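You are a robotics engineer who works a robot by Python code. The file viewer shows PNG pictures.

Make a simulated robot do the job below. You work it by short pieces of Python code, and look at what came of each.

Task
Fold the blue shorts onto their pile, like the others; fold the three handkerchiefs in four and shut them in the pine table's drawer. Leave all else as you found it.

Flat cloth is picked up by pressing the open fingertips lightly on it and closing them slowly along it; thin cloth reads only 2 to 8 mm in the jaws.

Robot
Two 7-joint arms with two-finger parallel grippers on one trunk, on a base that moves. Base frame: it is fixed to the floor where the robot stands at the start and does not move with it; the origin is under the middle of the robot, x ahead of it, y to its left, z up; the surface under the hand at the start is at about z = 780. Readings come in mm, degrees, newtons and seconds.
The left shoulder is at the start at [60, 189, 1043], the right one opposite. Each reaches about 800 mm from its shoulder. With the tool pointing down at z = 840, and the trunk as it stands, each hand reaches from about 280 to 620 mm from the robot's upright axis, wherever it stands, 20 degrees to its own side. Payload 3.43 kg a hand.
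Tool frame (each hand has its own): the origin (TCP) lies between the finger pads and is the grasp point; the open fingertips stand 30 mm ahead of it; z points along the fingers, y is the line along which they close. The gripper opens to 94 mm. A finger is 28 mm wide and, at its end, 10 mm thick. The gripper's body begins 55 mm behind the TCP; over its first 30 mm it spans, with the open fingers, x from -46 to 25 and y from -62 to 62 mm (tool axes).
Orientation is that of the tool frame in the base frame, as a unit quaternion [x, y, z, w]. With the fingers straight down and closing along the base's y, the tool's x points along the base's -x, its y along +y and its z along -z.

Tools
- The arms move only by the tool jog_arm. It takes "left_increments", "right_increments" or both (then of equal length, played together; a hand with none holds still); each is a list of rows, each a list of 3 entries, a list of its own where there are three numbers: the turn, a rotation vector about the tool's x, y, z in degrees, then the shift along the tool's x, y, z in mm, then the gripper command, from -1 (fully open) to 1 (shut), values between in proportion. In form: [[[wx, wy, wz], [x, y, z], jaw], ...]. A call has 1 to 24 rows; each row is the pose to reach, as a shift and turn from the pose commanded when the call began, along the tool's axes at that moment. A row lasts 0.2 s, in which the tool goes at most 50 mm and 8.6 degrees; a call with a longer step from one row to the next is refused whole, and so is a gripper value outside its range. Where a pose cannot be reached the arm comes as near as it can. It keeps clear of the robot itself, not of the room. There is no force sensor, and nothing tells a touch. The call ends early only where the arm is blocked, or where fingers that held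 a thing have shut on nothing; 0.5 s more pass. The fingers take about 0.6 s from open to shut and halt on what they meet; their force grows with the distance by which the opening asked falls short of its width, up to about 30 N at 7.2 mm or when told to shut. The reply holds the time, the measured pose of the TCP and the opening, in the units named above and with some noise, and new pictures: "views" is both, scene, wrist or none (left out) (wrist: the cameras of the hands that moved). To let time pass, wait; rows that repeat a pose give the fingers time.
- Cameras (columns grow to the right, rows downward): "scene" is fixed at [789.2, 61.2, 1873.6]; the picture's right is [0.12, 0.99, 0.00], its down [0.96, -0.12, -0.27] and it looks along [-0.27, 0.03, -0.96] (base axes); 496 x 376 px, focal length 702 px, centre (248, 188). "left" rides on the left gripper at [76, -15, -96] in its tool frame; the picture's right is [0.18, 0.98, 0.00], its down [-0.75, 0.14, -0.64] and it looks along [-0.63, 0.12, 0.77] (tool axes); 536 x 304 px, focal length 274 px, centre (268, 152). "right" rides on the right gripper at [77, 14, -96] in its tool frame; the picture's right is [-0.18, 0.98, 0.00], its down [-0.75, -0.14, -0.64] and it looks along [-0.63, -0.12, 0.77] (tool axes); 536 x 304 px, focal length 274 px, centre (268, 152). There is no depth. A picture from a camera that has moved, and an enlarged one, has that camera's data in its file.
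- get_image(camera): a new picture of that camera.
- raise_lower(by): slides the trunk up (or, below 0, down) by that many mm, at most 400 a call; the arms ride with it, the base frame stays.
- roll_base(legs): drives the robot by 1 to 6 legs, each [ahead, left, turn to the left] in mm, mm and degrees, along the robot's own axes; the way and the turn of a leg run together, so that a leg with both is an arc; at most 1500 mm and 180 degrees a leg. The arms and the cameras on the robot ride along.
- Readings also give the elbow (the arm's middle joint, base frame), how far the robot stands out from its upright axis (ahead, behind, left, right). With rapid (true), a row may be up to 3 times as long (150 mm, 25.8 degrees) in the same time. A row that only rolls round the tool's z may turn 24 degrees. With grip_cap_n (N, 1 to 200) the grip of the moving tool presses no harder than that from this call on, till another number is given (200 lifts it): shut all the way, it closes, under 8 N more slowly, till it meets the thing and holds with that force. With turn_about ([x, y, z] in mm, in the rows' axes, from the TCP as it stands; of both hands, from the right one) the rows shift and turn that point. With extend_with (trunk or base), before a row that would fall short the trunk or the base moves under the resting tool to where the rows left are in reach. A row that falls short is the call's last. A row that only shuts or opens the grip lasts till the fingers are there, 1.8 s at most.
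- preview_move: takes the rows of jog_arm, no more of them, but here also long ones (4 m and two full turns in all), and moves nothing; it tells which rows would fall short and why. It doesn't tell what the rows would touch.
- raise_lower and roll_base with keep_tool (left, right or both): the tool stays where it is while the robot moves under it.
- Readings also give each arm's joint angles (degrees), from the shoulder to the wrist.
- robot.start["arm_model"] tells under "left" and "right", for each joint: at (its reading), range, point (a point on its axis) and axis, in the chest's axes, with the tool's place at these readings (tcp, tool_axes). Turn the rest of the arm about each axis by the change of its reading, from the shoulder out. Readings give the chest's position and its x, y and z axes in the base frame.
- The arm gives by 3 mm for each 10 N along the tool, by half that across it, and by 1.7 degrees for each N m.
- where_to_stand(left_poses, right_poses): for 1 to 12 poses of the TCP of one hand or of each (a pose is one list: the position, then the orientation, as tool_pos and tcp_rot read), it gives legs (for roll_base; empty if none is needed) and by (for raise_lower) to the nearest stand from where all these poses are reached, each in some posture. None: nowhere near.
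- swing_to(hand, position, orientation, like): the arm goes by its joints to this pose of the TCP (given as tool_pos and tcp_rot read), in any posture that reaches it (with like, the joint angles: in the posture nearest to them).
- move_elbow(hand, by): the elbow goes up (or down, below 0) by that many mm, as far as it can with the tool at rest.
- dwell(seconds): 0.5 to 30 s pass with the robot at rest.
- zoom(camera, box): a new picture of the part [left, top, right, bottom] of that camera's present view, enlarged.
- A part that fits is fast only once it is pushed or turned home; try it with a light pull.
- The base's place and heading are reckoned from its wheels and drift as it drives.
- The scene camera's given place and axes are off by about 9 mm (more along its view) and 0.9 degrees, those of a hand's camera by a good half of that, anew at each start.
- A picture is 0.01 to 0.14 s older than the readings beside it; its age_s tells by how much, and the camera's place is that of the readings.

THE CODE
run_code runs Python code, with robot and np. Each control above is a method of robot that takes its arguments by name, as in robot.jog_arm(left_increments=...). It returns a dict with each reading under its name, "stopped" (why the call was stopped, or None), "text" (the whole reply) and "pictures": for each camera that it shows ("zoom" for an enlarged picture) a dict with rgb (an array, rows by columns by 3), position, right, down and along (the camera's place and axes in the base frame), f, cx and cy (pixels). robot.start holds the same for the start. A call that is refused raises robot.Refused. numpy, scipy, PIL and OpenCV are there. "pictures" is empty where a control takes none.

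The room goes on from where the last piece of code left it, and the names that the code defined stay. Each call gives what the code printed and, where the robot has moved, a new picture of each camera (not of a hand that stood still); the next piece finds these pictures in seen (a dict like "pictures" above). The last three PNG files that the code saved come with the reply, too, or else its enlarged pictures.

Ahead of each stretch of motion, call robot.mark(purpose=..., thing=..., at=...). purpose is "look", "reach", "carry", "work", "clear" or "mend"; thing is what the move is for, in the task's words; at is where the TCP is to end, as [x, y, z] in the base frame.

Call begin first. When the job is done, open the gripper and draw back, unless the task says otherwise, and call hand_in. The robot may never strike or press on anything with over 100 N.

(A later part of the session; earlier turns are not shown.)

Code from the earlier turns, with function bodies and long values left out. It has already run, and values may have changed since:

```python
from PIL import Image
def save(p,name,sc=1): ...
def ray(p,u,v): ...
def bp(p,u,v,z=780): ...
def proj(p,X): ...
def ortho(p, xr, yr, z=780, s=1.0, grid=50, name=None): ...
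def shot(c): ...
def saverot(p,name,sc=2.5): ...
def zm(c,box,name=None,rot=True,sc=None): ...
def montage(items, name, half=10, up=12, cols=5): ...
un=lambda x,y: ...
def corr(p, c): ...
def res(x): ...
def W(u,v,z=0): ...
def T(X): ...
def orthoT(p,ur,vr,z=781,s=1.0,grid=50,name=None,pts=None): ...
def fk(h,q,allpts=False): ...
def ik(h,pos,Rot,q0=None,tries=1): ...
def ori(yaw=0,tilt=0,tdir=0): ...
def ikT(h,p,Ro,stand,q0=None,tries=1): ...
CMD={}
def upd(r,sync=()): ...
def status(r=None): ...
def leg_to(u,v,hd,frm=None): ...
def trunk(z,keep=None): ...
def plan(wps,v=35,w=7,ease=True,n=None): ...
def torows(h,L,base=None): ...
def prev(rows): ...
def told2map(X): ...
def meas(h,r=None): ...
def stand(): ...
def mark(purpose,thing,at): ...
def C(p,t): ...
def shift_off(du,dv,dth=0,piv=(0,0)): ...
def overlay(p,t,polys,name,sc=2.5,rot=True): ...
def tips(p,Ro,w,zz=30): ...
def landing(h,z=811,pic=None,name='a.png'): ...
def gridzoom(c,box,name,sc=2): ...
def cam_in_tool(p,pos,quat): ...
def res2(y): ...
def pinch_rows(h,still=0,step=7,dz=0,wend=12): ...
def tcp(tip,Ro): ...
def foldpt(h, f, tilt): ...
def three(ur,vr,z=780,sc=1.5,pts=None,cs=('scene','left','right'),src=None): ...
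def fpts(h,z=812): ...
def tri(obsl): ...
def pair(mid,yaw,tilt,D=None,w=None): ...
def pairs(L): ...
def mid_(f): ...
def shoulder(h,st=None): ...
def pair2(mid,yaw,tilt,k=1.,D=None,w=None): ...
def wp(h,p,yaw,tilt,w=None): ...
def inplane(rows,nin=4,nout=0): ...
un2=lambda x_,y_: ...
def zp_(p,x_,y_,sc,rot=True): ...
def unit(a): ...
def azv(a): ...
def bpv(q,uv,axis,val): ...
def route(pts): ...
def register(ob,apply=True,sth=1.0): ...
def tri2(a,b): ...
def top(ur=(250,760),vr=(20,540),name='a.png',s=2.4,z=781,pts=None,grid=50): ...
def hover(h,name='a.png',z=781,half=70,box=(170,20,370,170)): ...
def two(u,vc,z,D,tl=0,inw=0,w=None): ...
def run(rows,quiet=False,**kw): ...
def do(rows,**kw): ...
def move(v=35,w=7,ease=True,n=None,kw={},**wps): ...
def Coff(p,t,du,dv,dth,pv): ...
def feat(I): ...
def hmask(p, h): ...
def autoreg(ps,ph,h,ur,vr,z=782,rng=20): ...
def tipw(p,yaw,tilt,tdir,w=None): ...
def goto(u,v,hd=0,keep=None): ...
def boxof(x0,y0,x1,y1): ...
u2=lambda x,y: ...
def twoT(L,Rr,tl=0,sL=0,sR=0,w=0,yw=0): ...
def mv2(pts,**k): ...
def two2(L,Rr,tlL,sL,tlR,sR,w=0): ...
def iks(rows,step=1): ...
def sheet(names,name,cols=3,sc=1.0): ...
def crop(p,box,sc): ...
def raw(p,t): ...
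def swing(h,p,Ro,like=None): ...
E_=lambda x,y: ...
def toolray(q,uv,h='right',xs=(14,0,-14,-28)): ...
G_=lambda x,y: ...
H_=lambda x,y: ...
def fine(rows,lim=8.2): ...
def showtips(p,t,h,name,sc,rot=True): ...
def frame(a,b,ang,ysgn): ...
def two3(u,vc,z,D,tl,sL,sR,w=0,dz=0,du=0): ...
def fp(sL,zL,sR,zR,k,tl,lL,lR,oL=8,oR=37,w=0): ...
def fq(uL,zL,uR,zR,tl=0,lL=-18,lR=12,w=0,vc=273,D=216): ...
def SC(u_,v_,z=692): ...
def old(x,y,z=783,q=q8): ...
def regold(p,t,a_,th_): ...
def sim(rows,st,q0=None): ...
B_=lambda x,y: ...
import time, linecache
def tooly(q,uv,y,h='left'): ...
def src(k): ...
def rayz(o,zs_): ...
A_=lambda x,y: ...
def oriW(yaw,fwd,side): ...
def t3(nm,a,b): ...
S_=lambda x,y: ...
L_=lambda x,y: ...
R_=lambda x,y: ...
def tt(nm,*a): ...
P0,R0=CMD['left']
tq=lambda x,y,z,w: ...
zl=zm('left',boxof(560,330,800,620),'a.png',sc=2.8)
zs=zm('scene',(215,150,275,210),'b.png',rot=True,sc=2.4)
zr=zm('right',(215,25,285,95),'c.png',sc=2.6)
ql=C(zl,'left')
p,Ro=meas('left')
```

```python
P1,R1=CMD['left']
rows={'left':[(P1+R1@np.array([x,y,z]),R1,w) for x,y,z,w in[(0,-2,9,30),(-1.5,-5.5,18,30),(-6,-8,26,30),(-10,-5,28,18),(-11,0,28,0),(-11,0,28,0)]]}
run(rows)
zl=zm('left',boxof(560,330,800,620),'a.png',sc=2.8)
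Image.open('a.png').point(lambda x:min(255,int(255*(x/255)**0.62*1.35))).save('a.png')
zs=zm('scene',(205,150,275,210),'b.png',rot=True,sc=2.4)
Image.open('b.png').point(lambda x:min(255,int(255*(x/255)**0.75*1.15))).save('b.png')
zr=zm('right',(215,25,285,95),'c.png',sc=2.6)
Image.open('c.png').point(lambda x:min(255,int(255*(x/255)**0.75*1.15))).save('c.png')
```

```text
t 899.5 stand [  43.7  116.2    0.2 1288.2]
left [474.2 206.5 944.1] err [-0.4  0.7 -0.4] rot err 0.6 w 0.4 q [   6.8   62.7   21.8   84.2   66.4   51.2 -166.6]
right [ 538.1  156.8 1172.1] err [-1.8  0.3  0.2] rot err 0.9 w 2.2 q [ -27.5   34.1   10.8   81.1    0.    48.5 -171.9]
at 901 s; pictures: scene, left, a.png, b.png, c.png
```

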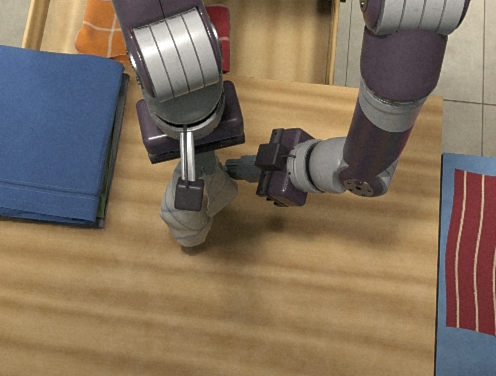

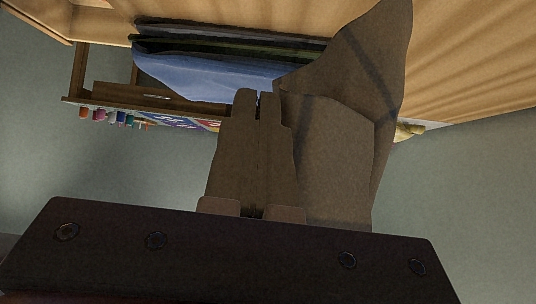

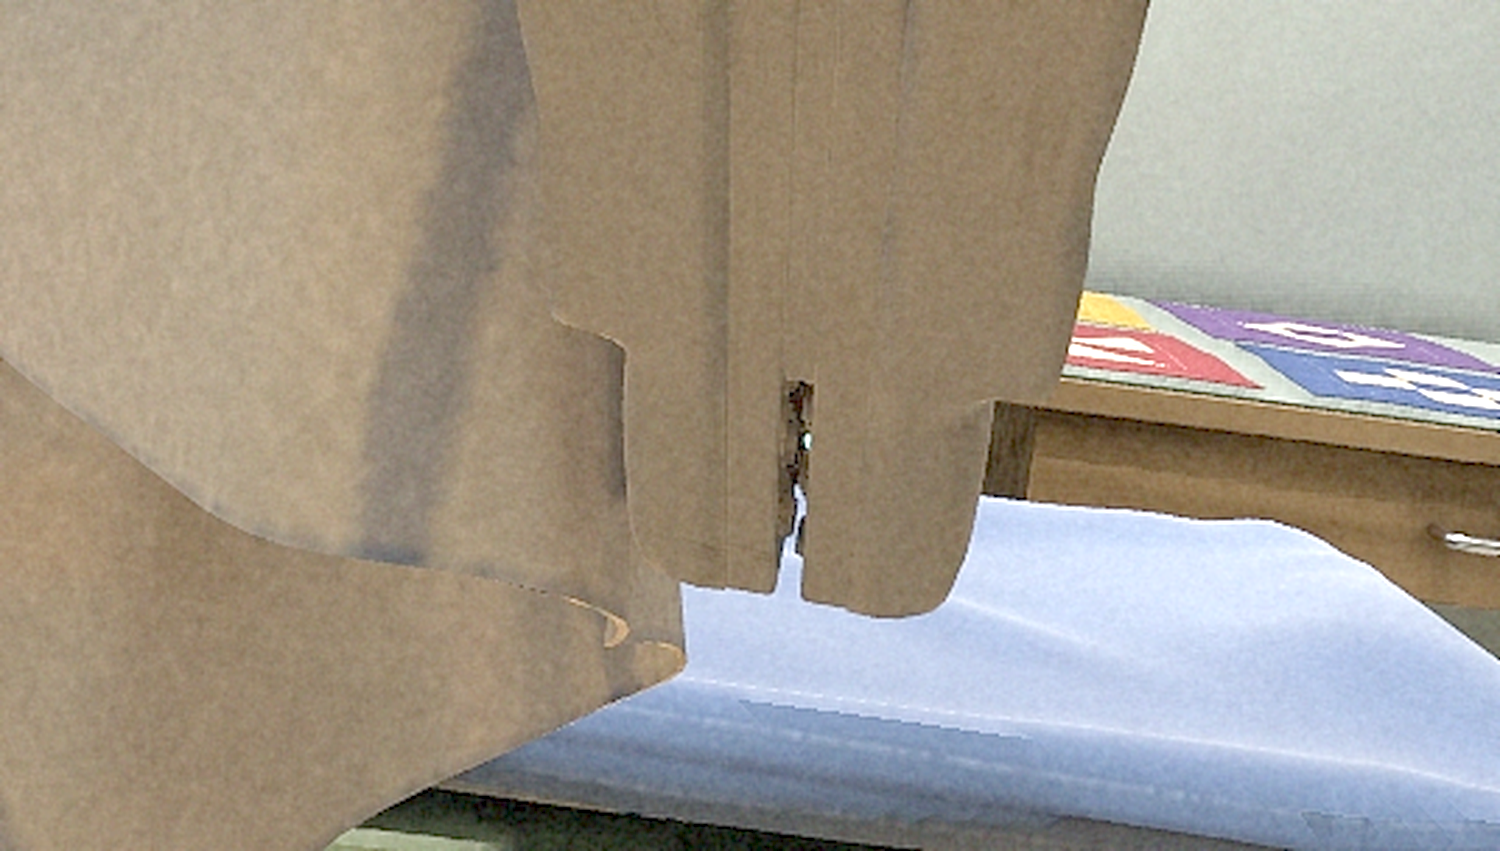

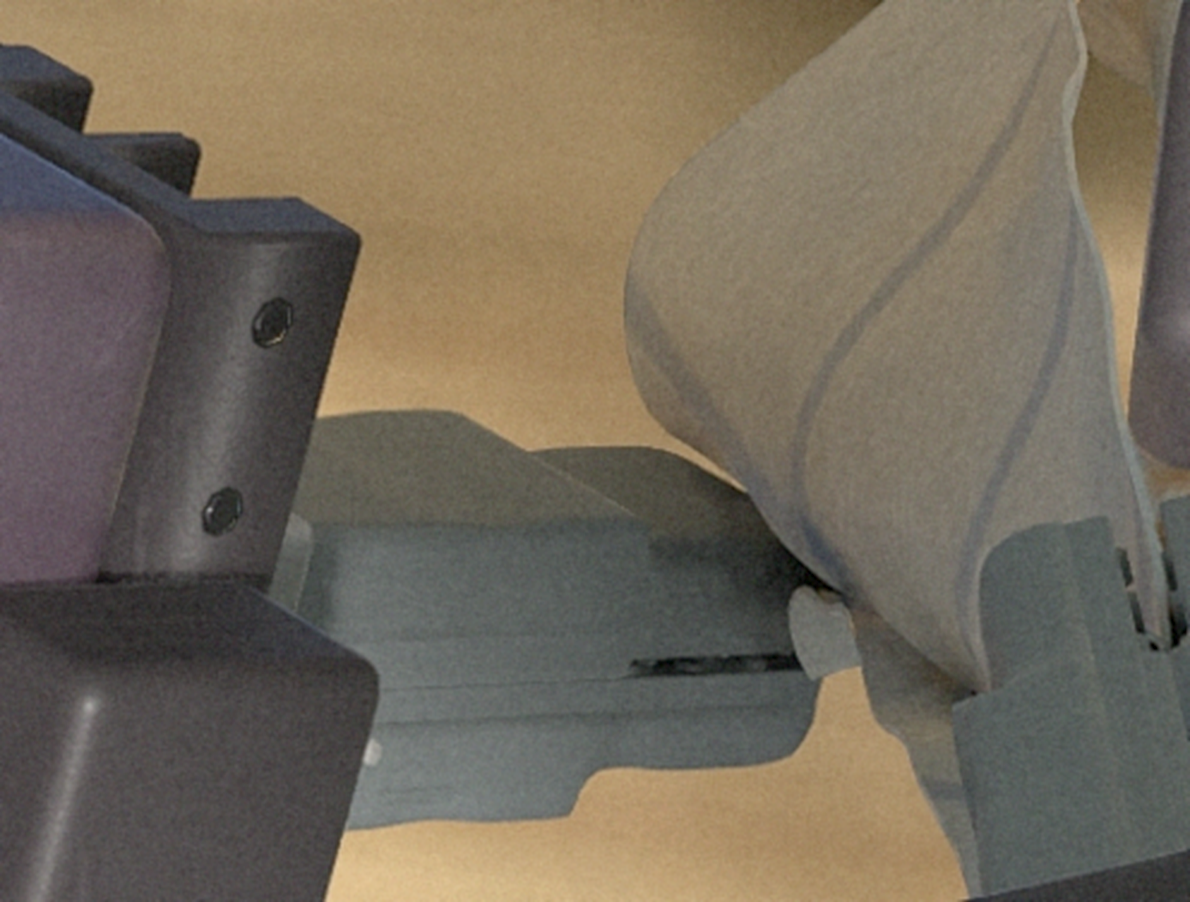

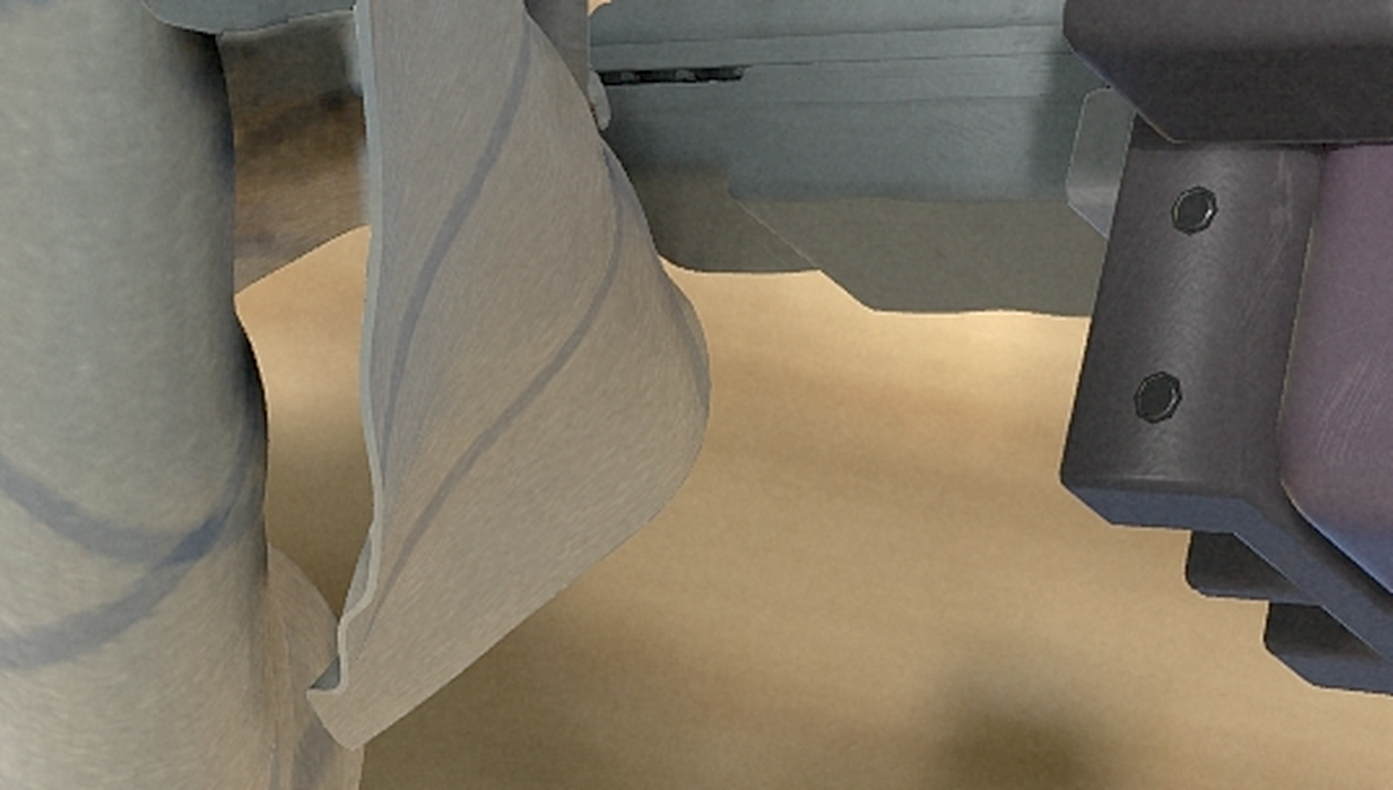

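```python
pc,Rc=CMD['left'];oU=ori(-92,48,-92)
wl=[(pc-32*Rc[:,2],Rc,22),(tcp((490,232,1000),oU),oU,30),(tcp((500,218,1048),oU),oU,30)]
wr=[(CMD['right'][0],CMD['right'][1],0),tipw((538,152,1122),197,5,32,0),tipw((534,145,1105),194,5,29,0)]
rows=plan({'left':wl,'right':wr},[12,18,14],4);iks(rows,3);prev(rows)
```

```text
left [   8.   64.   21.   83.   64.   53. -165.] 0.0
left [  11.   60.   20.   85.   60.   54. -163.] 0.0
left [  14.   55.   14.   93.   60.   55. -159.] 0.0
left [  13.   63.  -12.  110.   60.   55. -157.] 2.6
left [  12.   61.  -12.  111.   61.   55. -155.] 3.5
right [ -28.   25.   35.   60.    0.   55. -172.] 1.9
right [ -27.   25.   36.   60.    1.   55. -172.] 0.8
right [ -27.   25.   37.   61.    1.   52. -170.] 0.0
right [ -27.   24.   39.   62.    0.   49. -168.] 0.0
right [ -27.   24.   40.   63.    0.   48. -167.] 0.0
12 rows: every row is in reach
at 901 s; pictures: scene
```

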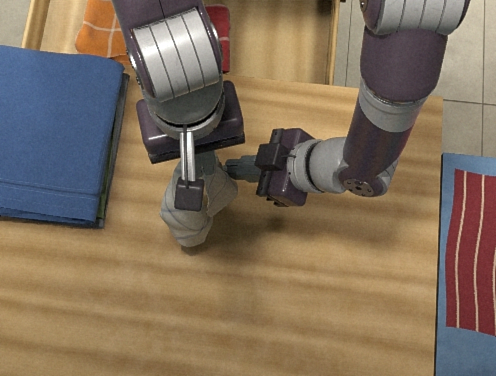

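```python
oU=ori(-92,45,-92)
wl=[(pc-32*Rc[:,2],Rc,22),(tcp((490,232,1000),oU),oU,30),(tcp((498,212,1048),oU),oU,30)]
rows=plan({'left':wl,'right':wr},[12,18,14],4)
mark('mend','white handkerchief, second corner',wl[-1][0]);do(rows)
robot.dwell(seconds=5.0)
for i in range(2): shot('left');time.sleep(.5)
zl=zm('left',boxof(500,200,900,700),'a.png',sc=2.8)
Image.open('a.png').point(lambda x:min(255,int(255*(x/255)**0.65*1.3))).save('a.png')
zs=zm('scene',(170,135,270,225),'b.png',rot=True,sc=2.4)
Image.open('b.png').point(lambda x:min(255,int(255*(x/255)**0.75*1.15))).save('b.png')
zr=zm('right',(200,10,325,150),'c.png',sc=2.6)
```

```text
12 rows: every row is in reach
t 903.8 stand [  43.7  116.2    0.2 1288.2]
left [ 497.1  233.4 1069.2] err [-1.6  0.2 -0. ] rot err 0.6 w 30.3 q [   9.8   42.2   18.8   96.4   60.3   52.7 -152.7]
right [ 530.   143.9 1134.9] err [-1.7  0.2  0. ] rot err 0.6 w 2.2 q [ -26.7   34.2   14.3   84.6   -0.4   41.5 -166.8]
at 909 s; pictures: scene, right, left, a.png, b.png, c.png
```

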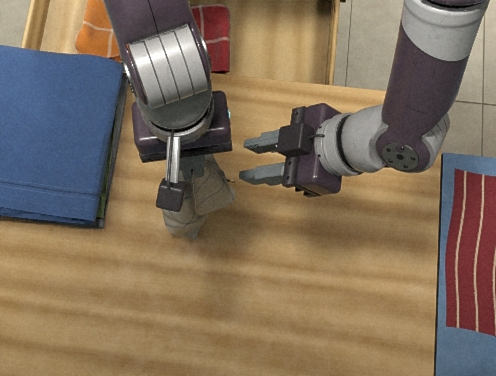

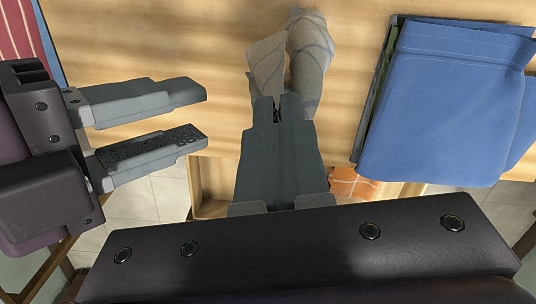

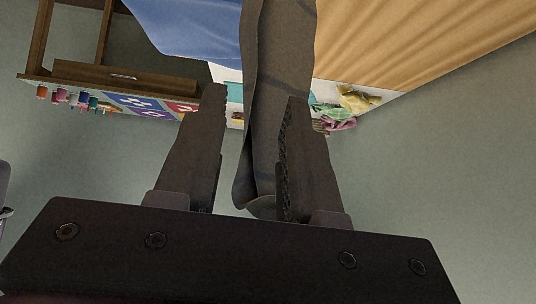

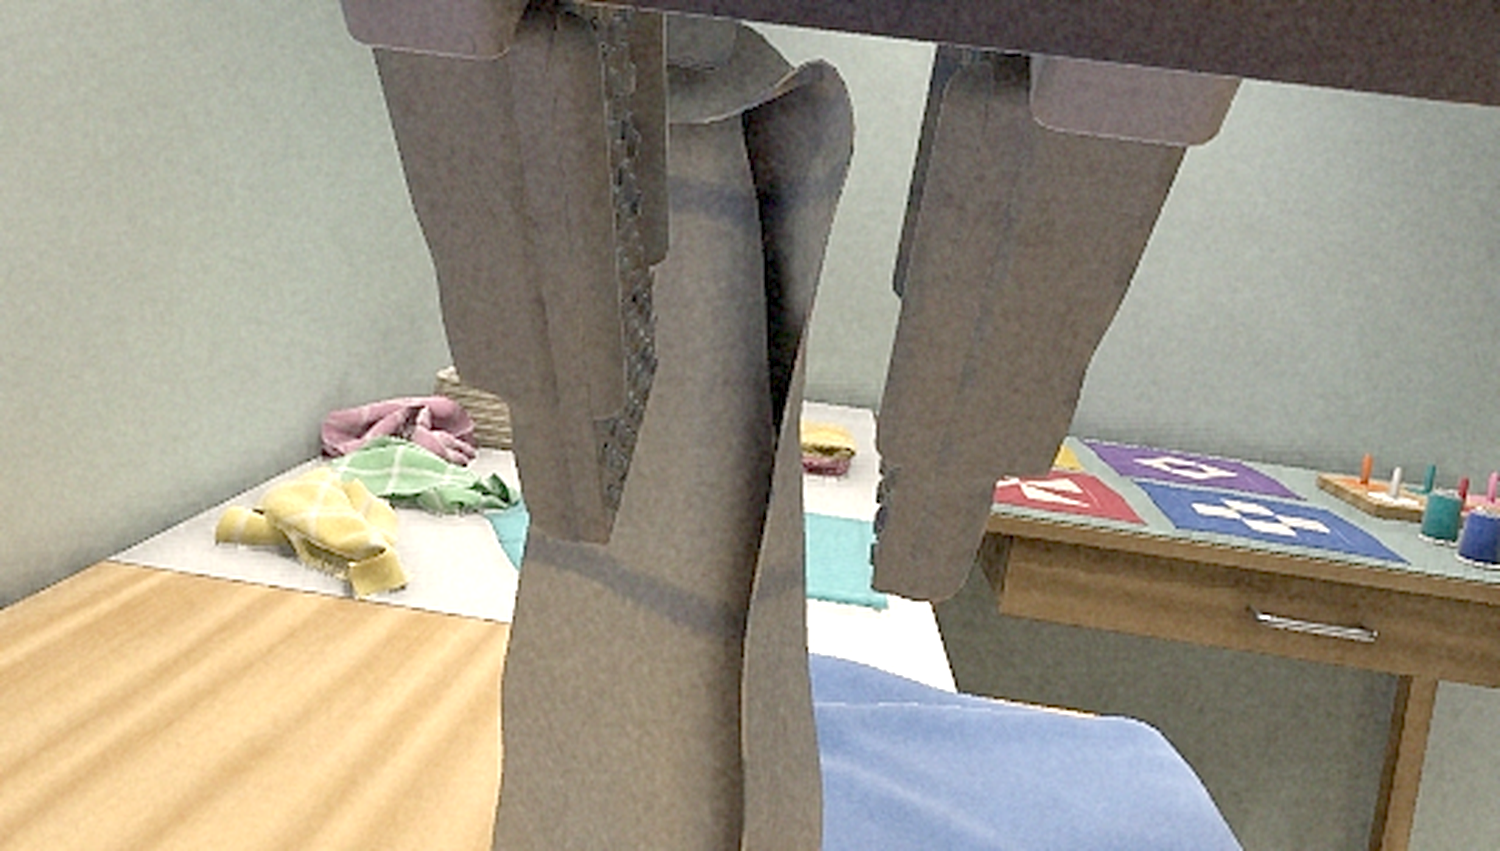

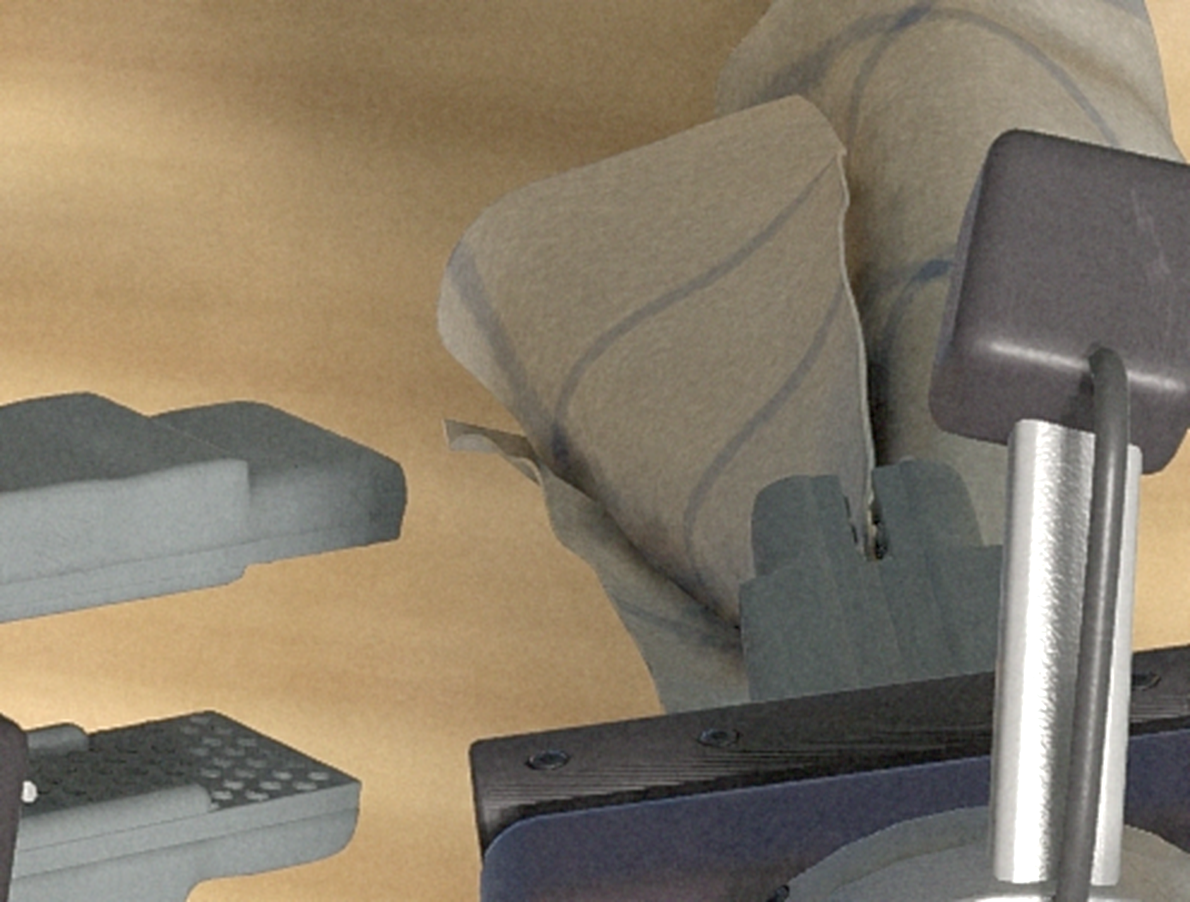

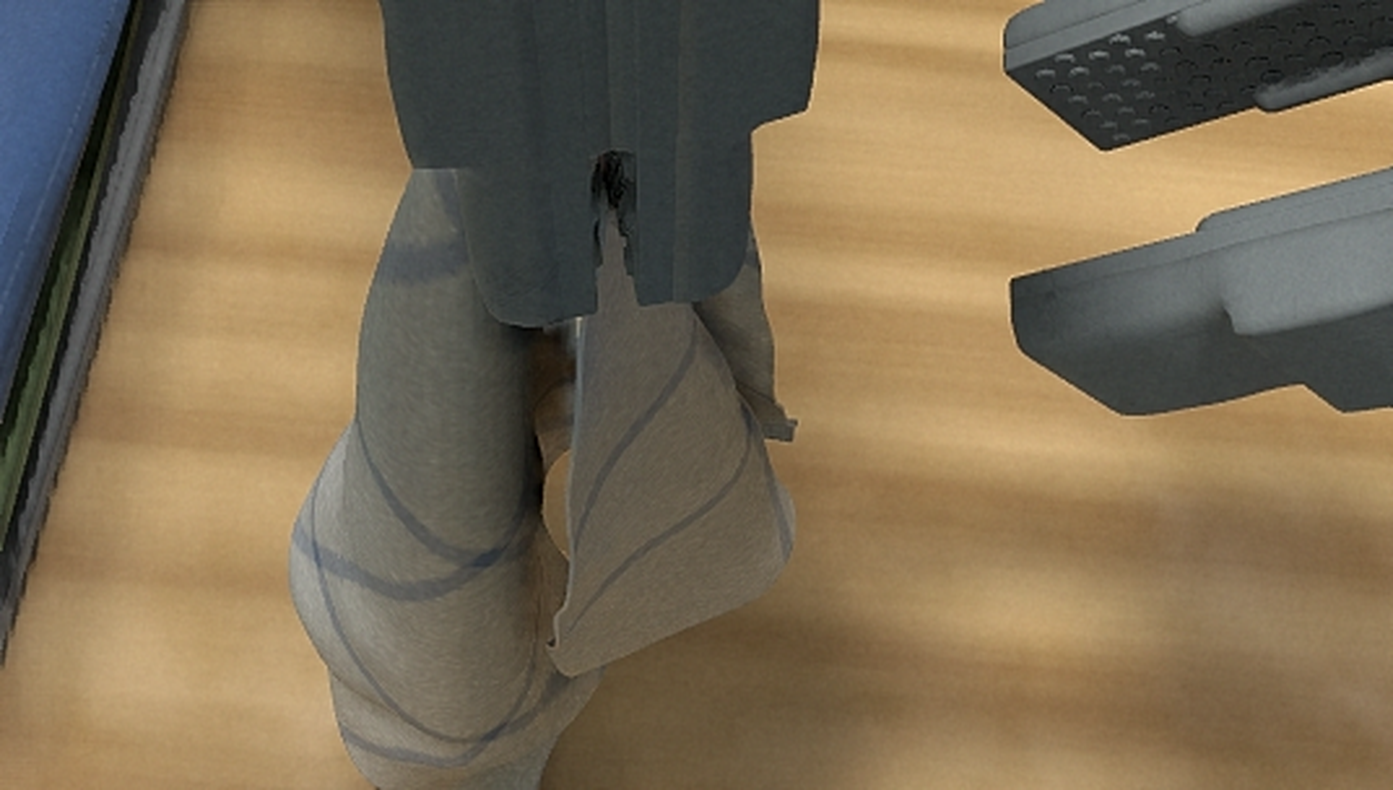

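```python
qs=C(zs,'scene');ql=C(zl,'left');qr=C(zr,'right')
p,Ro=meas('left')
def curve(pts,n=60):
    pts=np.array(pts,float);t=np.r_[0,np.cumsum(np.linalg.norm(np.diff(pts,axis=0),axis=1))];s_=np.linspace(0,t[-1],n);return np.stack([np.interp(s_,t,pts[:,i]) for i in(0,1)],1)
def match(nm,ob,mk,cv):
    best=min((np.abs(tri([ob,mk(*c_)])[1][0]).sum(),tuple(c_)) for c_ in cv);X,r=tri([ob,mk(*best[1])]);print(nm,X,np.round(best[1]),round(best[0],1),'tool',Ro.T@(X-p));return X
hemL=curve([(850,130),(838,200),(803,345),(775,460),(750,585),(741,680),(742,850)],200)
tt('l128',S_(618,602),L_(752,585))
for a in[(595,568),(640,650),(660,705)]:match('hem',S_(*a),L_,hemL)
tt('lobe l128',S_(700,585),L_(700,615));tt('lobe l128b',S_(688,520),L_(600,570))
tt('KB',S_(445,450),R_(797,425))
print('l58 ray',toolray(ql,L_(838,195)[1],'left',(-30,-40,-50,-60,-70)))
print('lobe l58 ray',toolray(ql,L_(745,205)[1],'left',(-40,-50,-60,-70,-80)))
pr,Rr_=meas('right');print('holder tips',Ro.T@(pr+30*Rr_[:,2]-p),Ro.T@Rr_)
```

```text
l128 [ 496.4  173.6 1022.1] [[-0.0, 0.0], [-0.0, 0.0]] tool [-9.2  0.6 75.6]
hem [ 496.2  176.1 1007.2] [741. 681.] 0.0 tool [ 3.   0.2 84.4]
hem [ 495.7  171.3 1039.2] [771. 478.] 0.1 tool [-23.    0.1  65. ]
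hem [ 494.   169.2 1056.1] [796. 374.] 0.1 tool [-36.4  -1.4  54.5]
lobe l128 [ 501.2  163.4 1013.6] [[1.0, 12.0], [-8.0, 2.0]] tool [-10.4   5.6  88.7]
lobe l128b [ 515.2  167.8 1021.3] [[3.0, 23.0], [-15.0, 3.0]] tool [-12.3  19.6  79.9]
KB [463.6 190.8 837.8] [[1.0, 4.0], [1.0, 2.0]] tool [131.9 -34.3 194.7]
l58 ray [[-30.   -4.6   8.5]
 [-40.   -4.4  17.8]
 [-50.   -4.2  27.1]
 [-60.   -3.9  36.4]
 [-70.   -3.7  45.8]]
lobe l58 ray [[-40.    8.6  22.1]
 [-50.    9.9  31.7]
 [-60.   11.2  41.4]
 [-70.   12.5  51.1]
 [-80.   13.8  60.8]]
holder tips [-86.9  38.3  36.2] [[ 0.1 -0.7  0.7]
 [ 1.   0.3  0.1]
 [-0.2  0.7  0.7]]
at 909 s; pictures: none, as the robot has not moved
```

```python
P0,R0=CMD['left']
tq=lambda x,y,z,w:(P0+R0@np.array([x,y,z-30.]),R0,w)
mark('mend','white handkerchief, second corner',tq(-46,-12,58,0)[0])
rows=plan({'left':[tq(-36,-10,27,30),tq(-46,-11.5,31,30)]},12,4);iks(rows,2);prev({'left':rows['left']+[tq(-46,-11.5,58,30)]});run(rows)
for i in range(2): shot('left');time.sleep(.5)
zl=zm('left',boxof(530,300,830,620),'a.png',sc=2.8)
Image.open('a.png').point(lambda x:min(255,int(255*(x/255)**0.62*1.35))).save('a.png')
zs=zm('scene',(170,115,260,195),'b.png',rot=True,sc=2.4)
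Image.open('b.png').point(lambda x:min(255,int(255*(x/255)**0.75*1.15))).save('b.png')
zr=zm('right',(180,40,320,180),'c.png',sc=2.6)
```

```text
left [  10.   43.   18.   95.   59.   54. -151.] 0.0
left [   8.   39.   18.   98.   60.   54. -150.] 0.0
left [   6.   37.   18.  100.   61.   53. -149.] 0.0
left [   6.   37.   18.  100.   61.   53. -149.] 0.0
7 rows: every row is in reach
t 910.5 stand [  43.7  116.2    0.2 1288.2]
left [ 484.7  200.3 1100.5] err [-1.4 -0.1 -0.5] rot err 0.7 w 30.3 q [   5.2   35.3   19.4  101.7   63.1   51.6 -150.4]
right [ 530.3  143.6 1134.9] err [-1.4 -0.2  0. ] rot err 0.6 w 2.2 q [ -26.6   34.3   14.2   84.5   -0.3   41.6 -166.9]
at 911 s; pictures: scene, left, a.png, b.png, c.png
```

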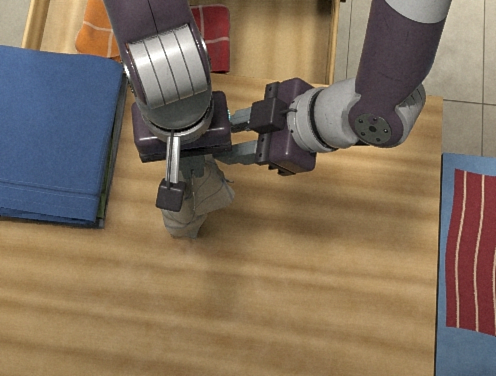

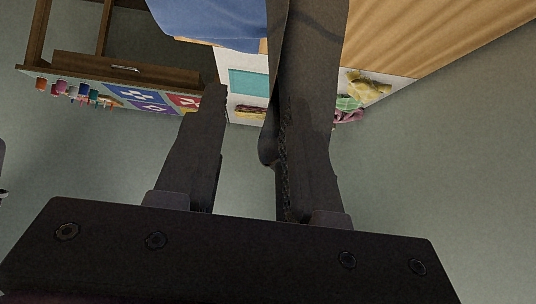

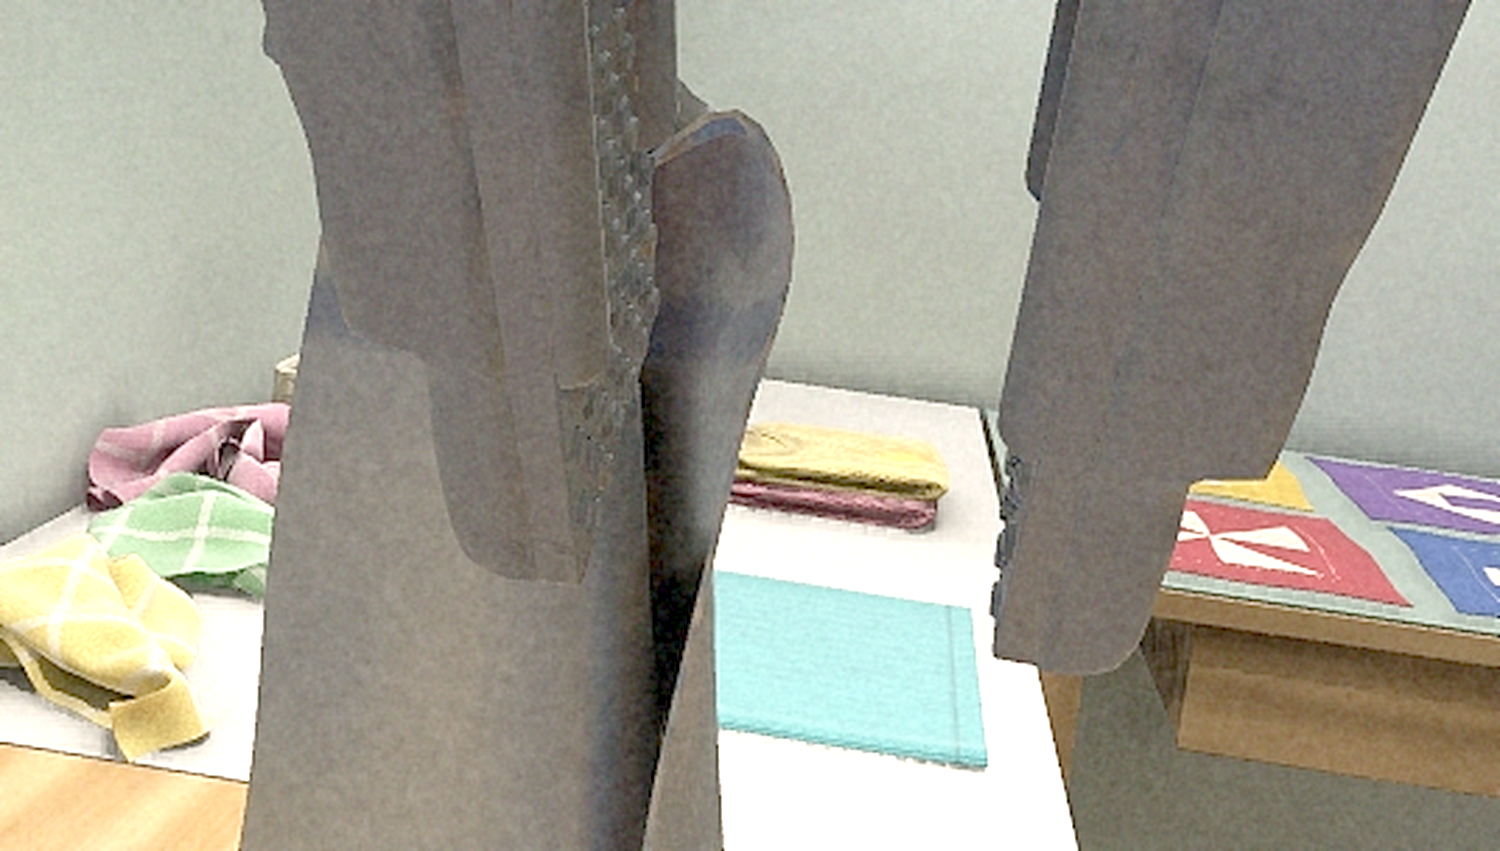

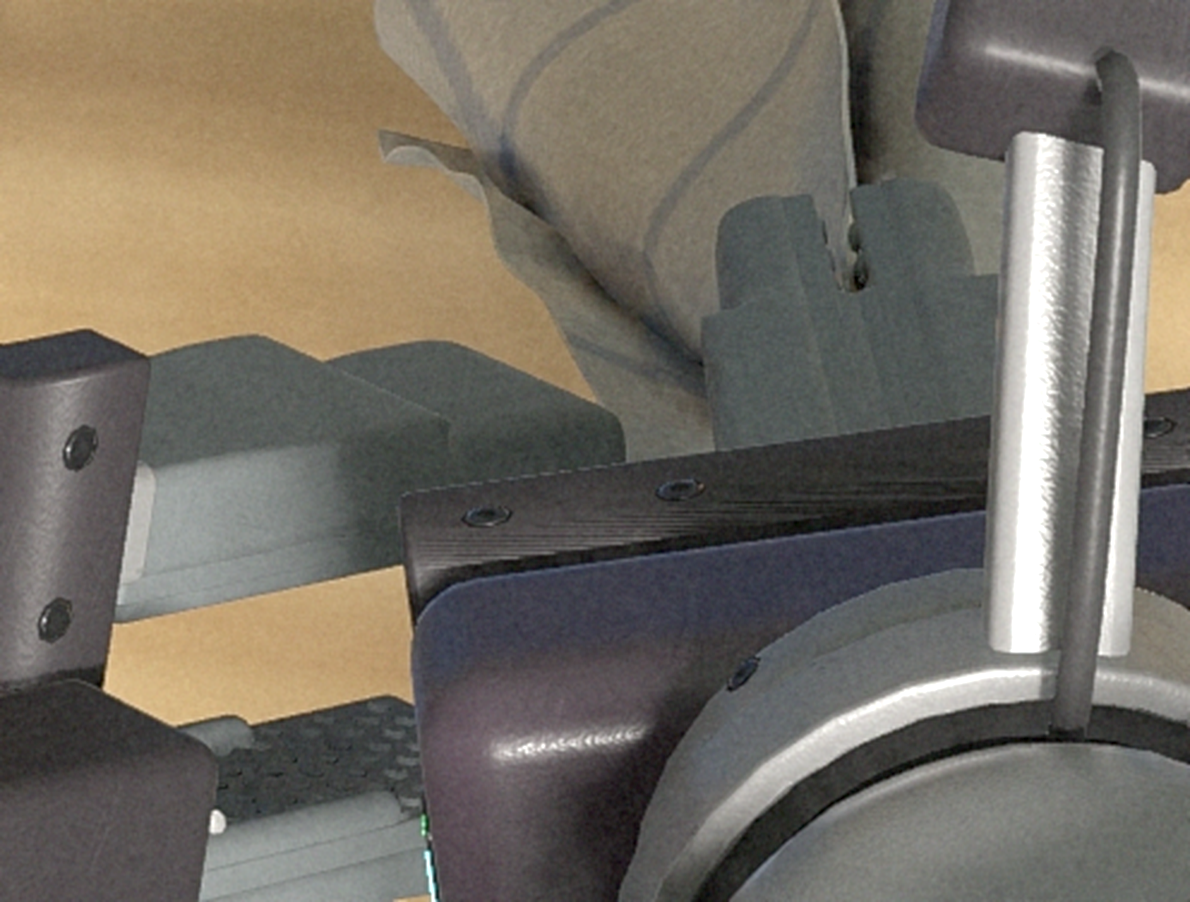

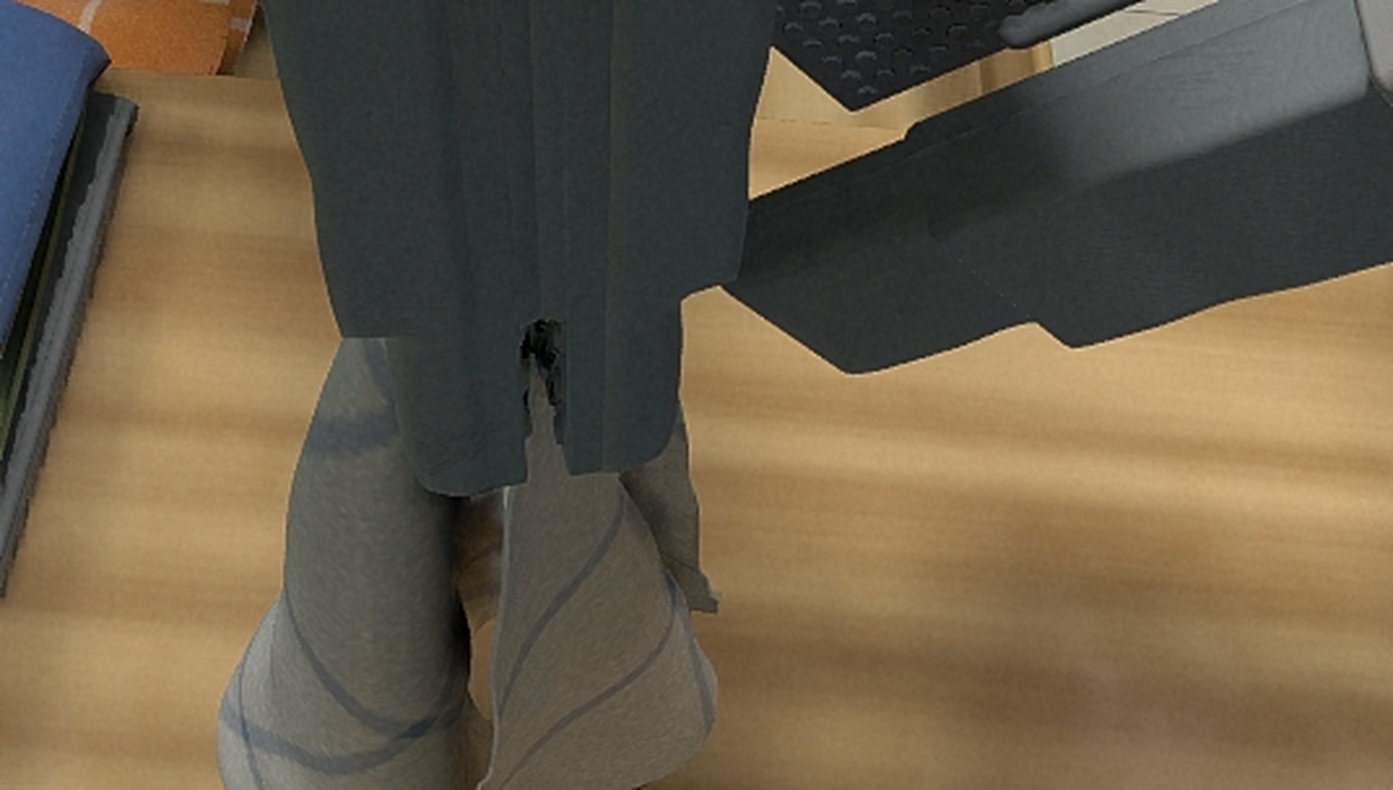

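```python
ql_old=ql;p_old=p
X58=p+Ro@np.array([-60,-3.9,36.4]);Xs=[p+Ro@np.array(a) for a in[(-36.4,-1.4,54.5),(-23,.1,65)]]
ql=C(zl,'left');p,Ro=meas('left');Hh,Ww=zl['rgb'].shape[:2]
for X in[X58]+Xs:
    uv=proj(ql,W(*X))[0];print(Ro.T@(X-p),(Ww-uv[0])*2.8,(Hh-uv[1])*2.8)
for a in[(778,320),(742,450),(712,565),(645,400),(652,600),(582,580),(638,378)]:print(a,np.round(toolray(ql,L_(*a)[1],'left',(14,0,-14,-24))[:,1:],0).tolist())
```

```text
[-14.2   7.3  35.1] 758.2787159463519 371.6105463348585
[ 9.4  9.8 53.3] 679.302549038644 706.0272491759852
[22.7 11.2 63.8] 633.0460548356403 899.2105125200974
(778, 320) [[2.0, -9.0], [4.0, 9.0], [6.0, 27.0], [7.0, 40.0]]
(742, 450) [[4.0, 5.0], [6.0, 26.0], [9.0, 47.0], [10.0, 63.0]]
(712, 565) [[6.0, 20.0], [9.0, 45.0], [11.0, 69.0], [13.0, 87.0]]
(645, 400) [[10.0, 1.0], [14.0, 22.0], [18.0, 42.0], [20.0, 56.0]]
(652, 600) [[11.0, 27.0], [14.0, 53.0], [18.0, 79.0], [21.0, 97.0]]
(582, 580) [[16.0, 26.0], [21.0, 51.0], [25.0, 77.0], [29.0, 95.0]]
(638, 378) [[11.0, -1.0], [14.0, 19.0], [18.0, 39.0], [21.0, 53.0]]
at 911 s; pictures: none, as the robot has not moved
```

```python
P1,R1=CMD['left']
run({'left':[(P1+R1@np.array([x,y,z]),R1,w) for x,y,z,w in[(-1,-3.5,1,30),(-1,-4,9,30),(-1,-4,18,30),(-1,-4,26,30)]]})
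zl=zm('left',boxof(530,300,830,620),'a.png',sc=2.8)
Image.open('a.png').point(lambda x:min(255,int(255*(x/255)**0.62*1.35))).save('a.png')
zs=zm('scene',(170,115,260,195),'b.png',rot=True,sc=2.4)
Image.open('b.png').point(lambda x:min(255,int(255*(x/255)**0.75*1.15))).save('b.png')
```

```text
t 911.8 stand [  43.7  116.2    0.2 1288.2]
left [ 480.1  181.3 1082.5] err [-1.3 -0.1 -0.9] rot err 0.6 w 30.3 q [   2.4   36.7   21.5  101.2   67.6   49.5 -153.4]
right [ 530.2  143.6 1135. ] err [-1.5 -0.2  0.1] rot err 0.6 w 2.2 q [ -26.6   34.2   14.2   84.5   -0.3   41.6 -166.9]
at 912 s; pictures: scene, left, a.png, b.png
```

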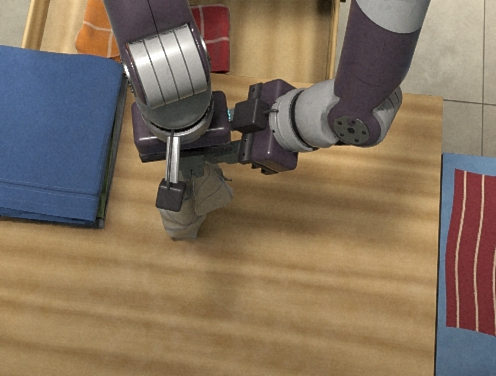

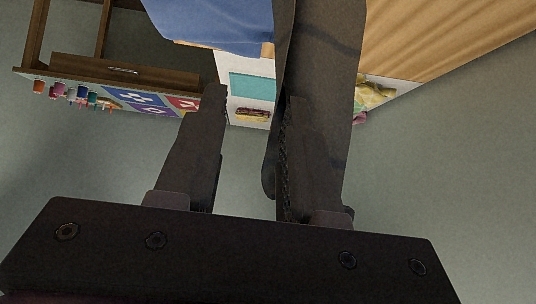

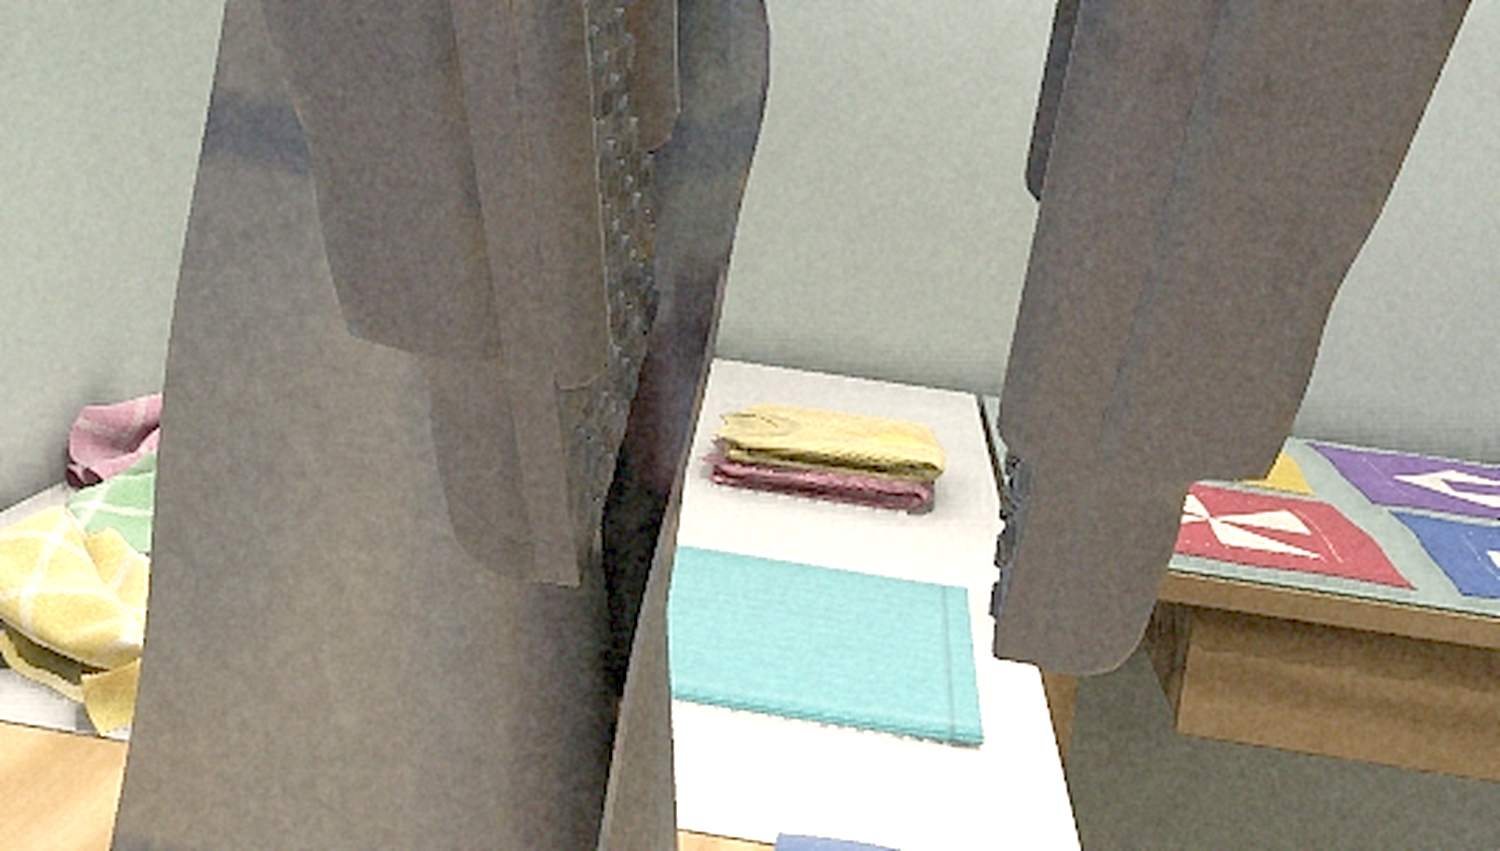

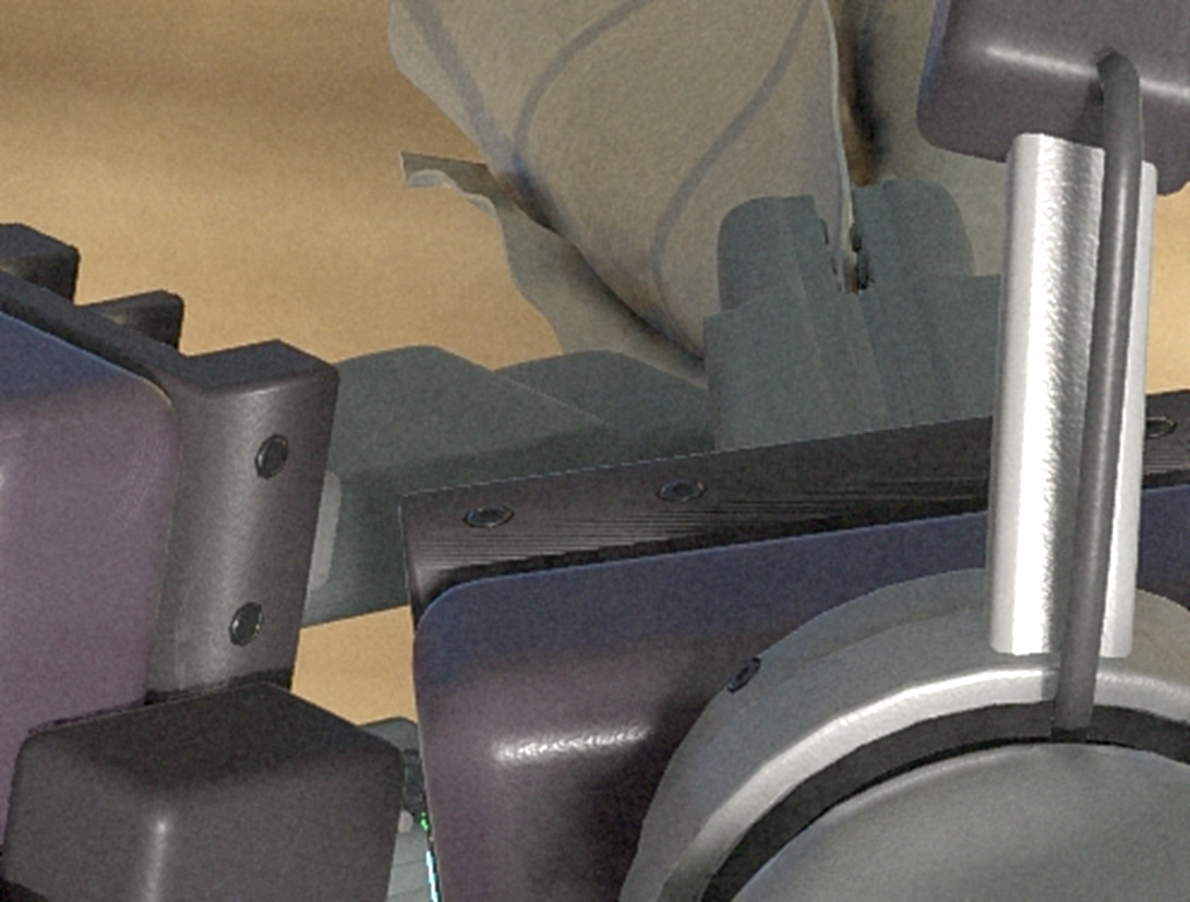

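```python
X58b=p+Ro@np.array([-16.5,6,31])
ql=C(zl,'left');p,Ro=meas('left');Hh,Ww=zl['rgb'].shape[:2]
uv=proj(ql,W(*X58b))[0];print(Ro.T@(X58b-p),(Ww-uv[0])*2.8,(Hh-uv[1])*2.8)
for a in[(762,110),(722,280),(690,450),(668,580)]:print(a,np.round(toolray(ql,L_(*a)[1],'left',(14,0,-14,-24))[:,1:],0).tolist())
```

```text
[-15.5  10.2   4.8] 728.0950134725123 109.5033214791327
(762, 110) [[3.0, -26.0], [5.0, -12.0], [7.0, 3.0], [9.0, 13.0]]
(722, 280) [[5.0, -12.0], [8.0, 6.0], [10.0, 23.0], [12.0, 36.0]]
(690, 450) [[7.0, 7.0], [10.0, 28.0], [13.0, 50.0], [15.0, 65.0]]
(668, 580) [[9.0, 24.0], [12.0, 49.0], [16.0, 75.0], [18.0, 93.0]]
at 912 s; pictures: none, as the robot has not moved
```

```python
P1,R1=CMD['left']
run({'left':[(P1+R1@np.array([x,y,z]),R1,w) for x,y,z,w in[(0,3,1,22),(0,6,2,14),(0,7,2,0),(0,7,2,0),(0,7,2,0)]]},grip_cap_n=1.5)
zl=zm('left',boxof(530,300,830,620),'a.png',sc=2.8)
Image.open('a.png').point(lambda x:min(255,int(255*(x/255)**0.62*1.35))).save('a.png')
zs=zm('scene',(160,115,260,225),'b.png',rot=True,sc=2.4)
Image.open('b.png').point(lambda x:min(255,int(255*(x/255)**0.75*1.15))).save('b.png')
```

```text
t 914.2 stand [  43.7  116.2    0.2 1288.2]
left [ 486.7  179.8 1081.9] err [-1.7  0.  -0. ] rot err 0.7 w 1.9 q [   2.    37.7   20.9   99.8   66.8   49.7 -151.8]
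right [ 530.1  143.5 1135. ] err [-1.6 -0.2  0.1] rot err 0.6 w 2.2 q [ -26.6   34.2   14.2   84.5   -0.3   41.6 -166.9]
at 915 s; pictures: scene, left, a.png, b.png
```

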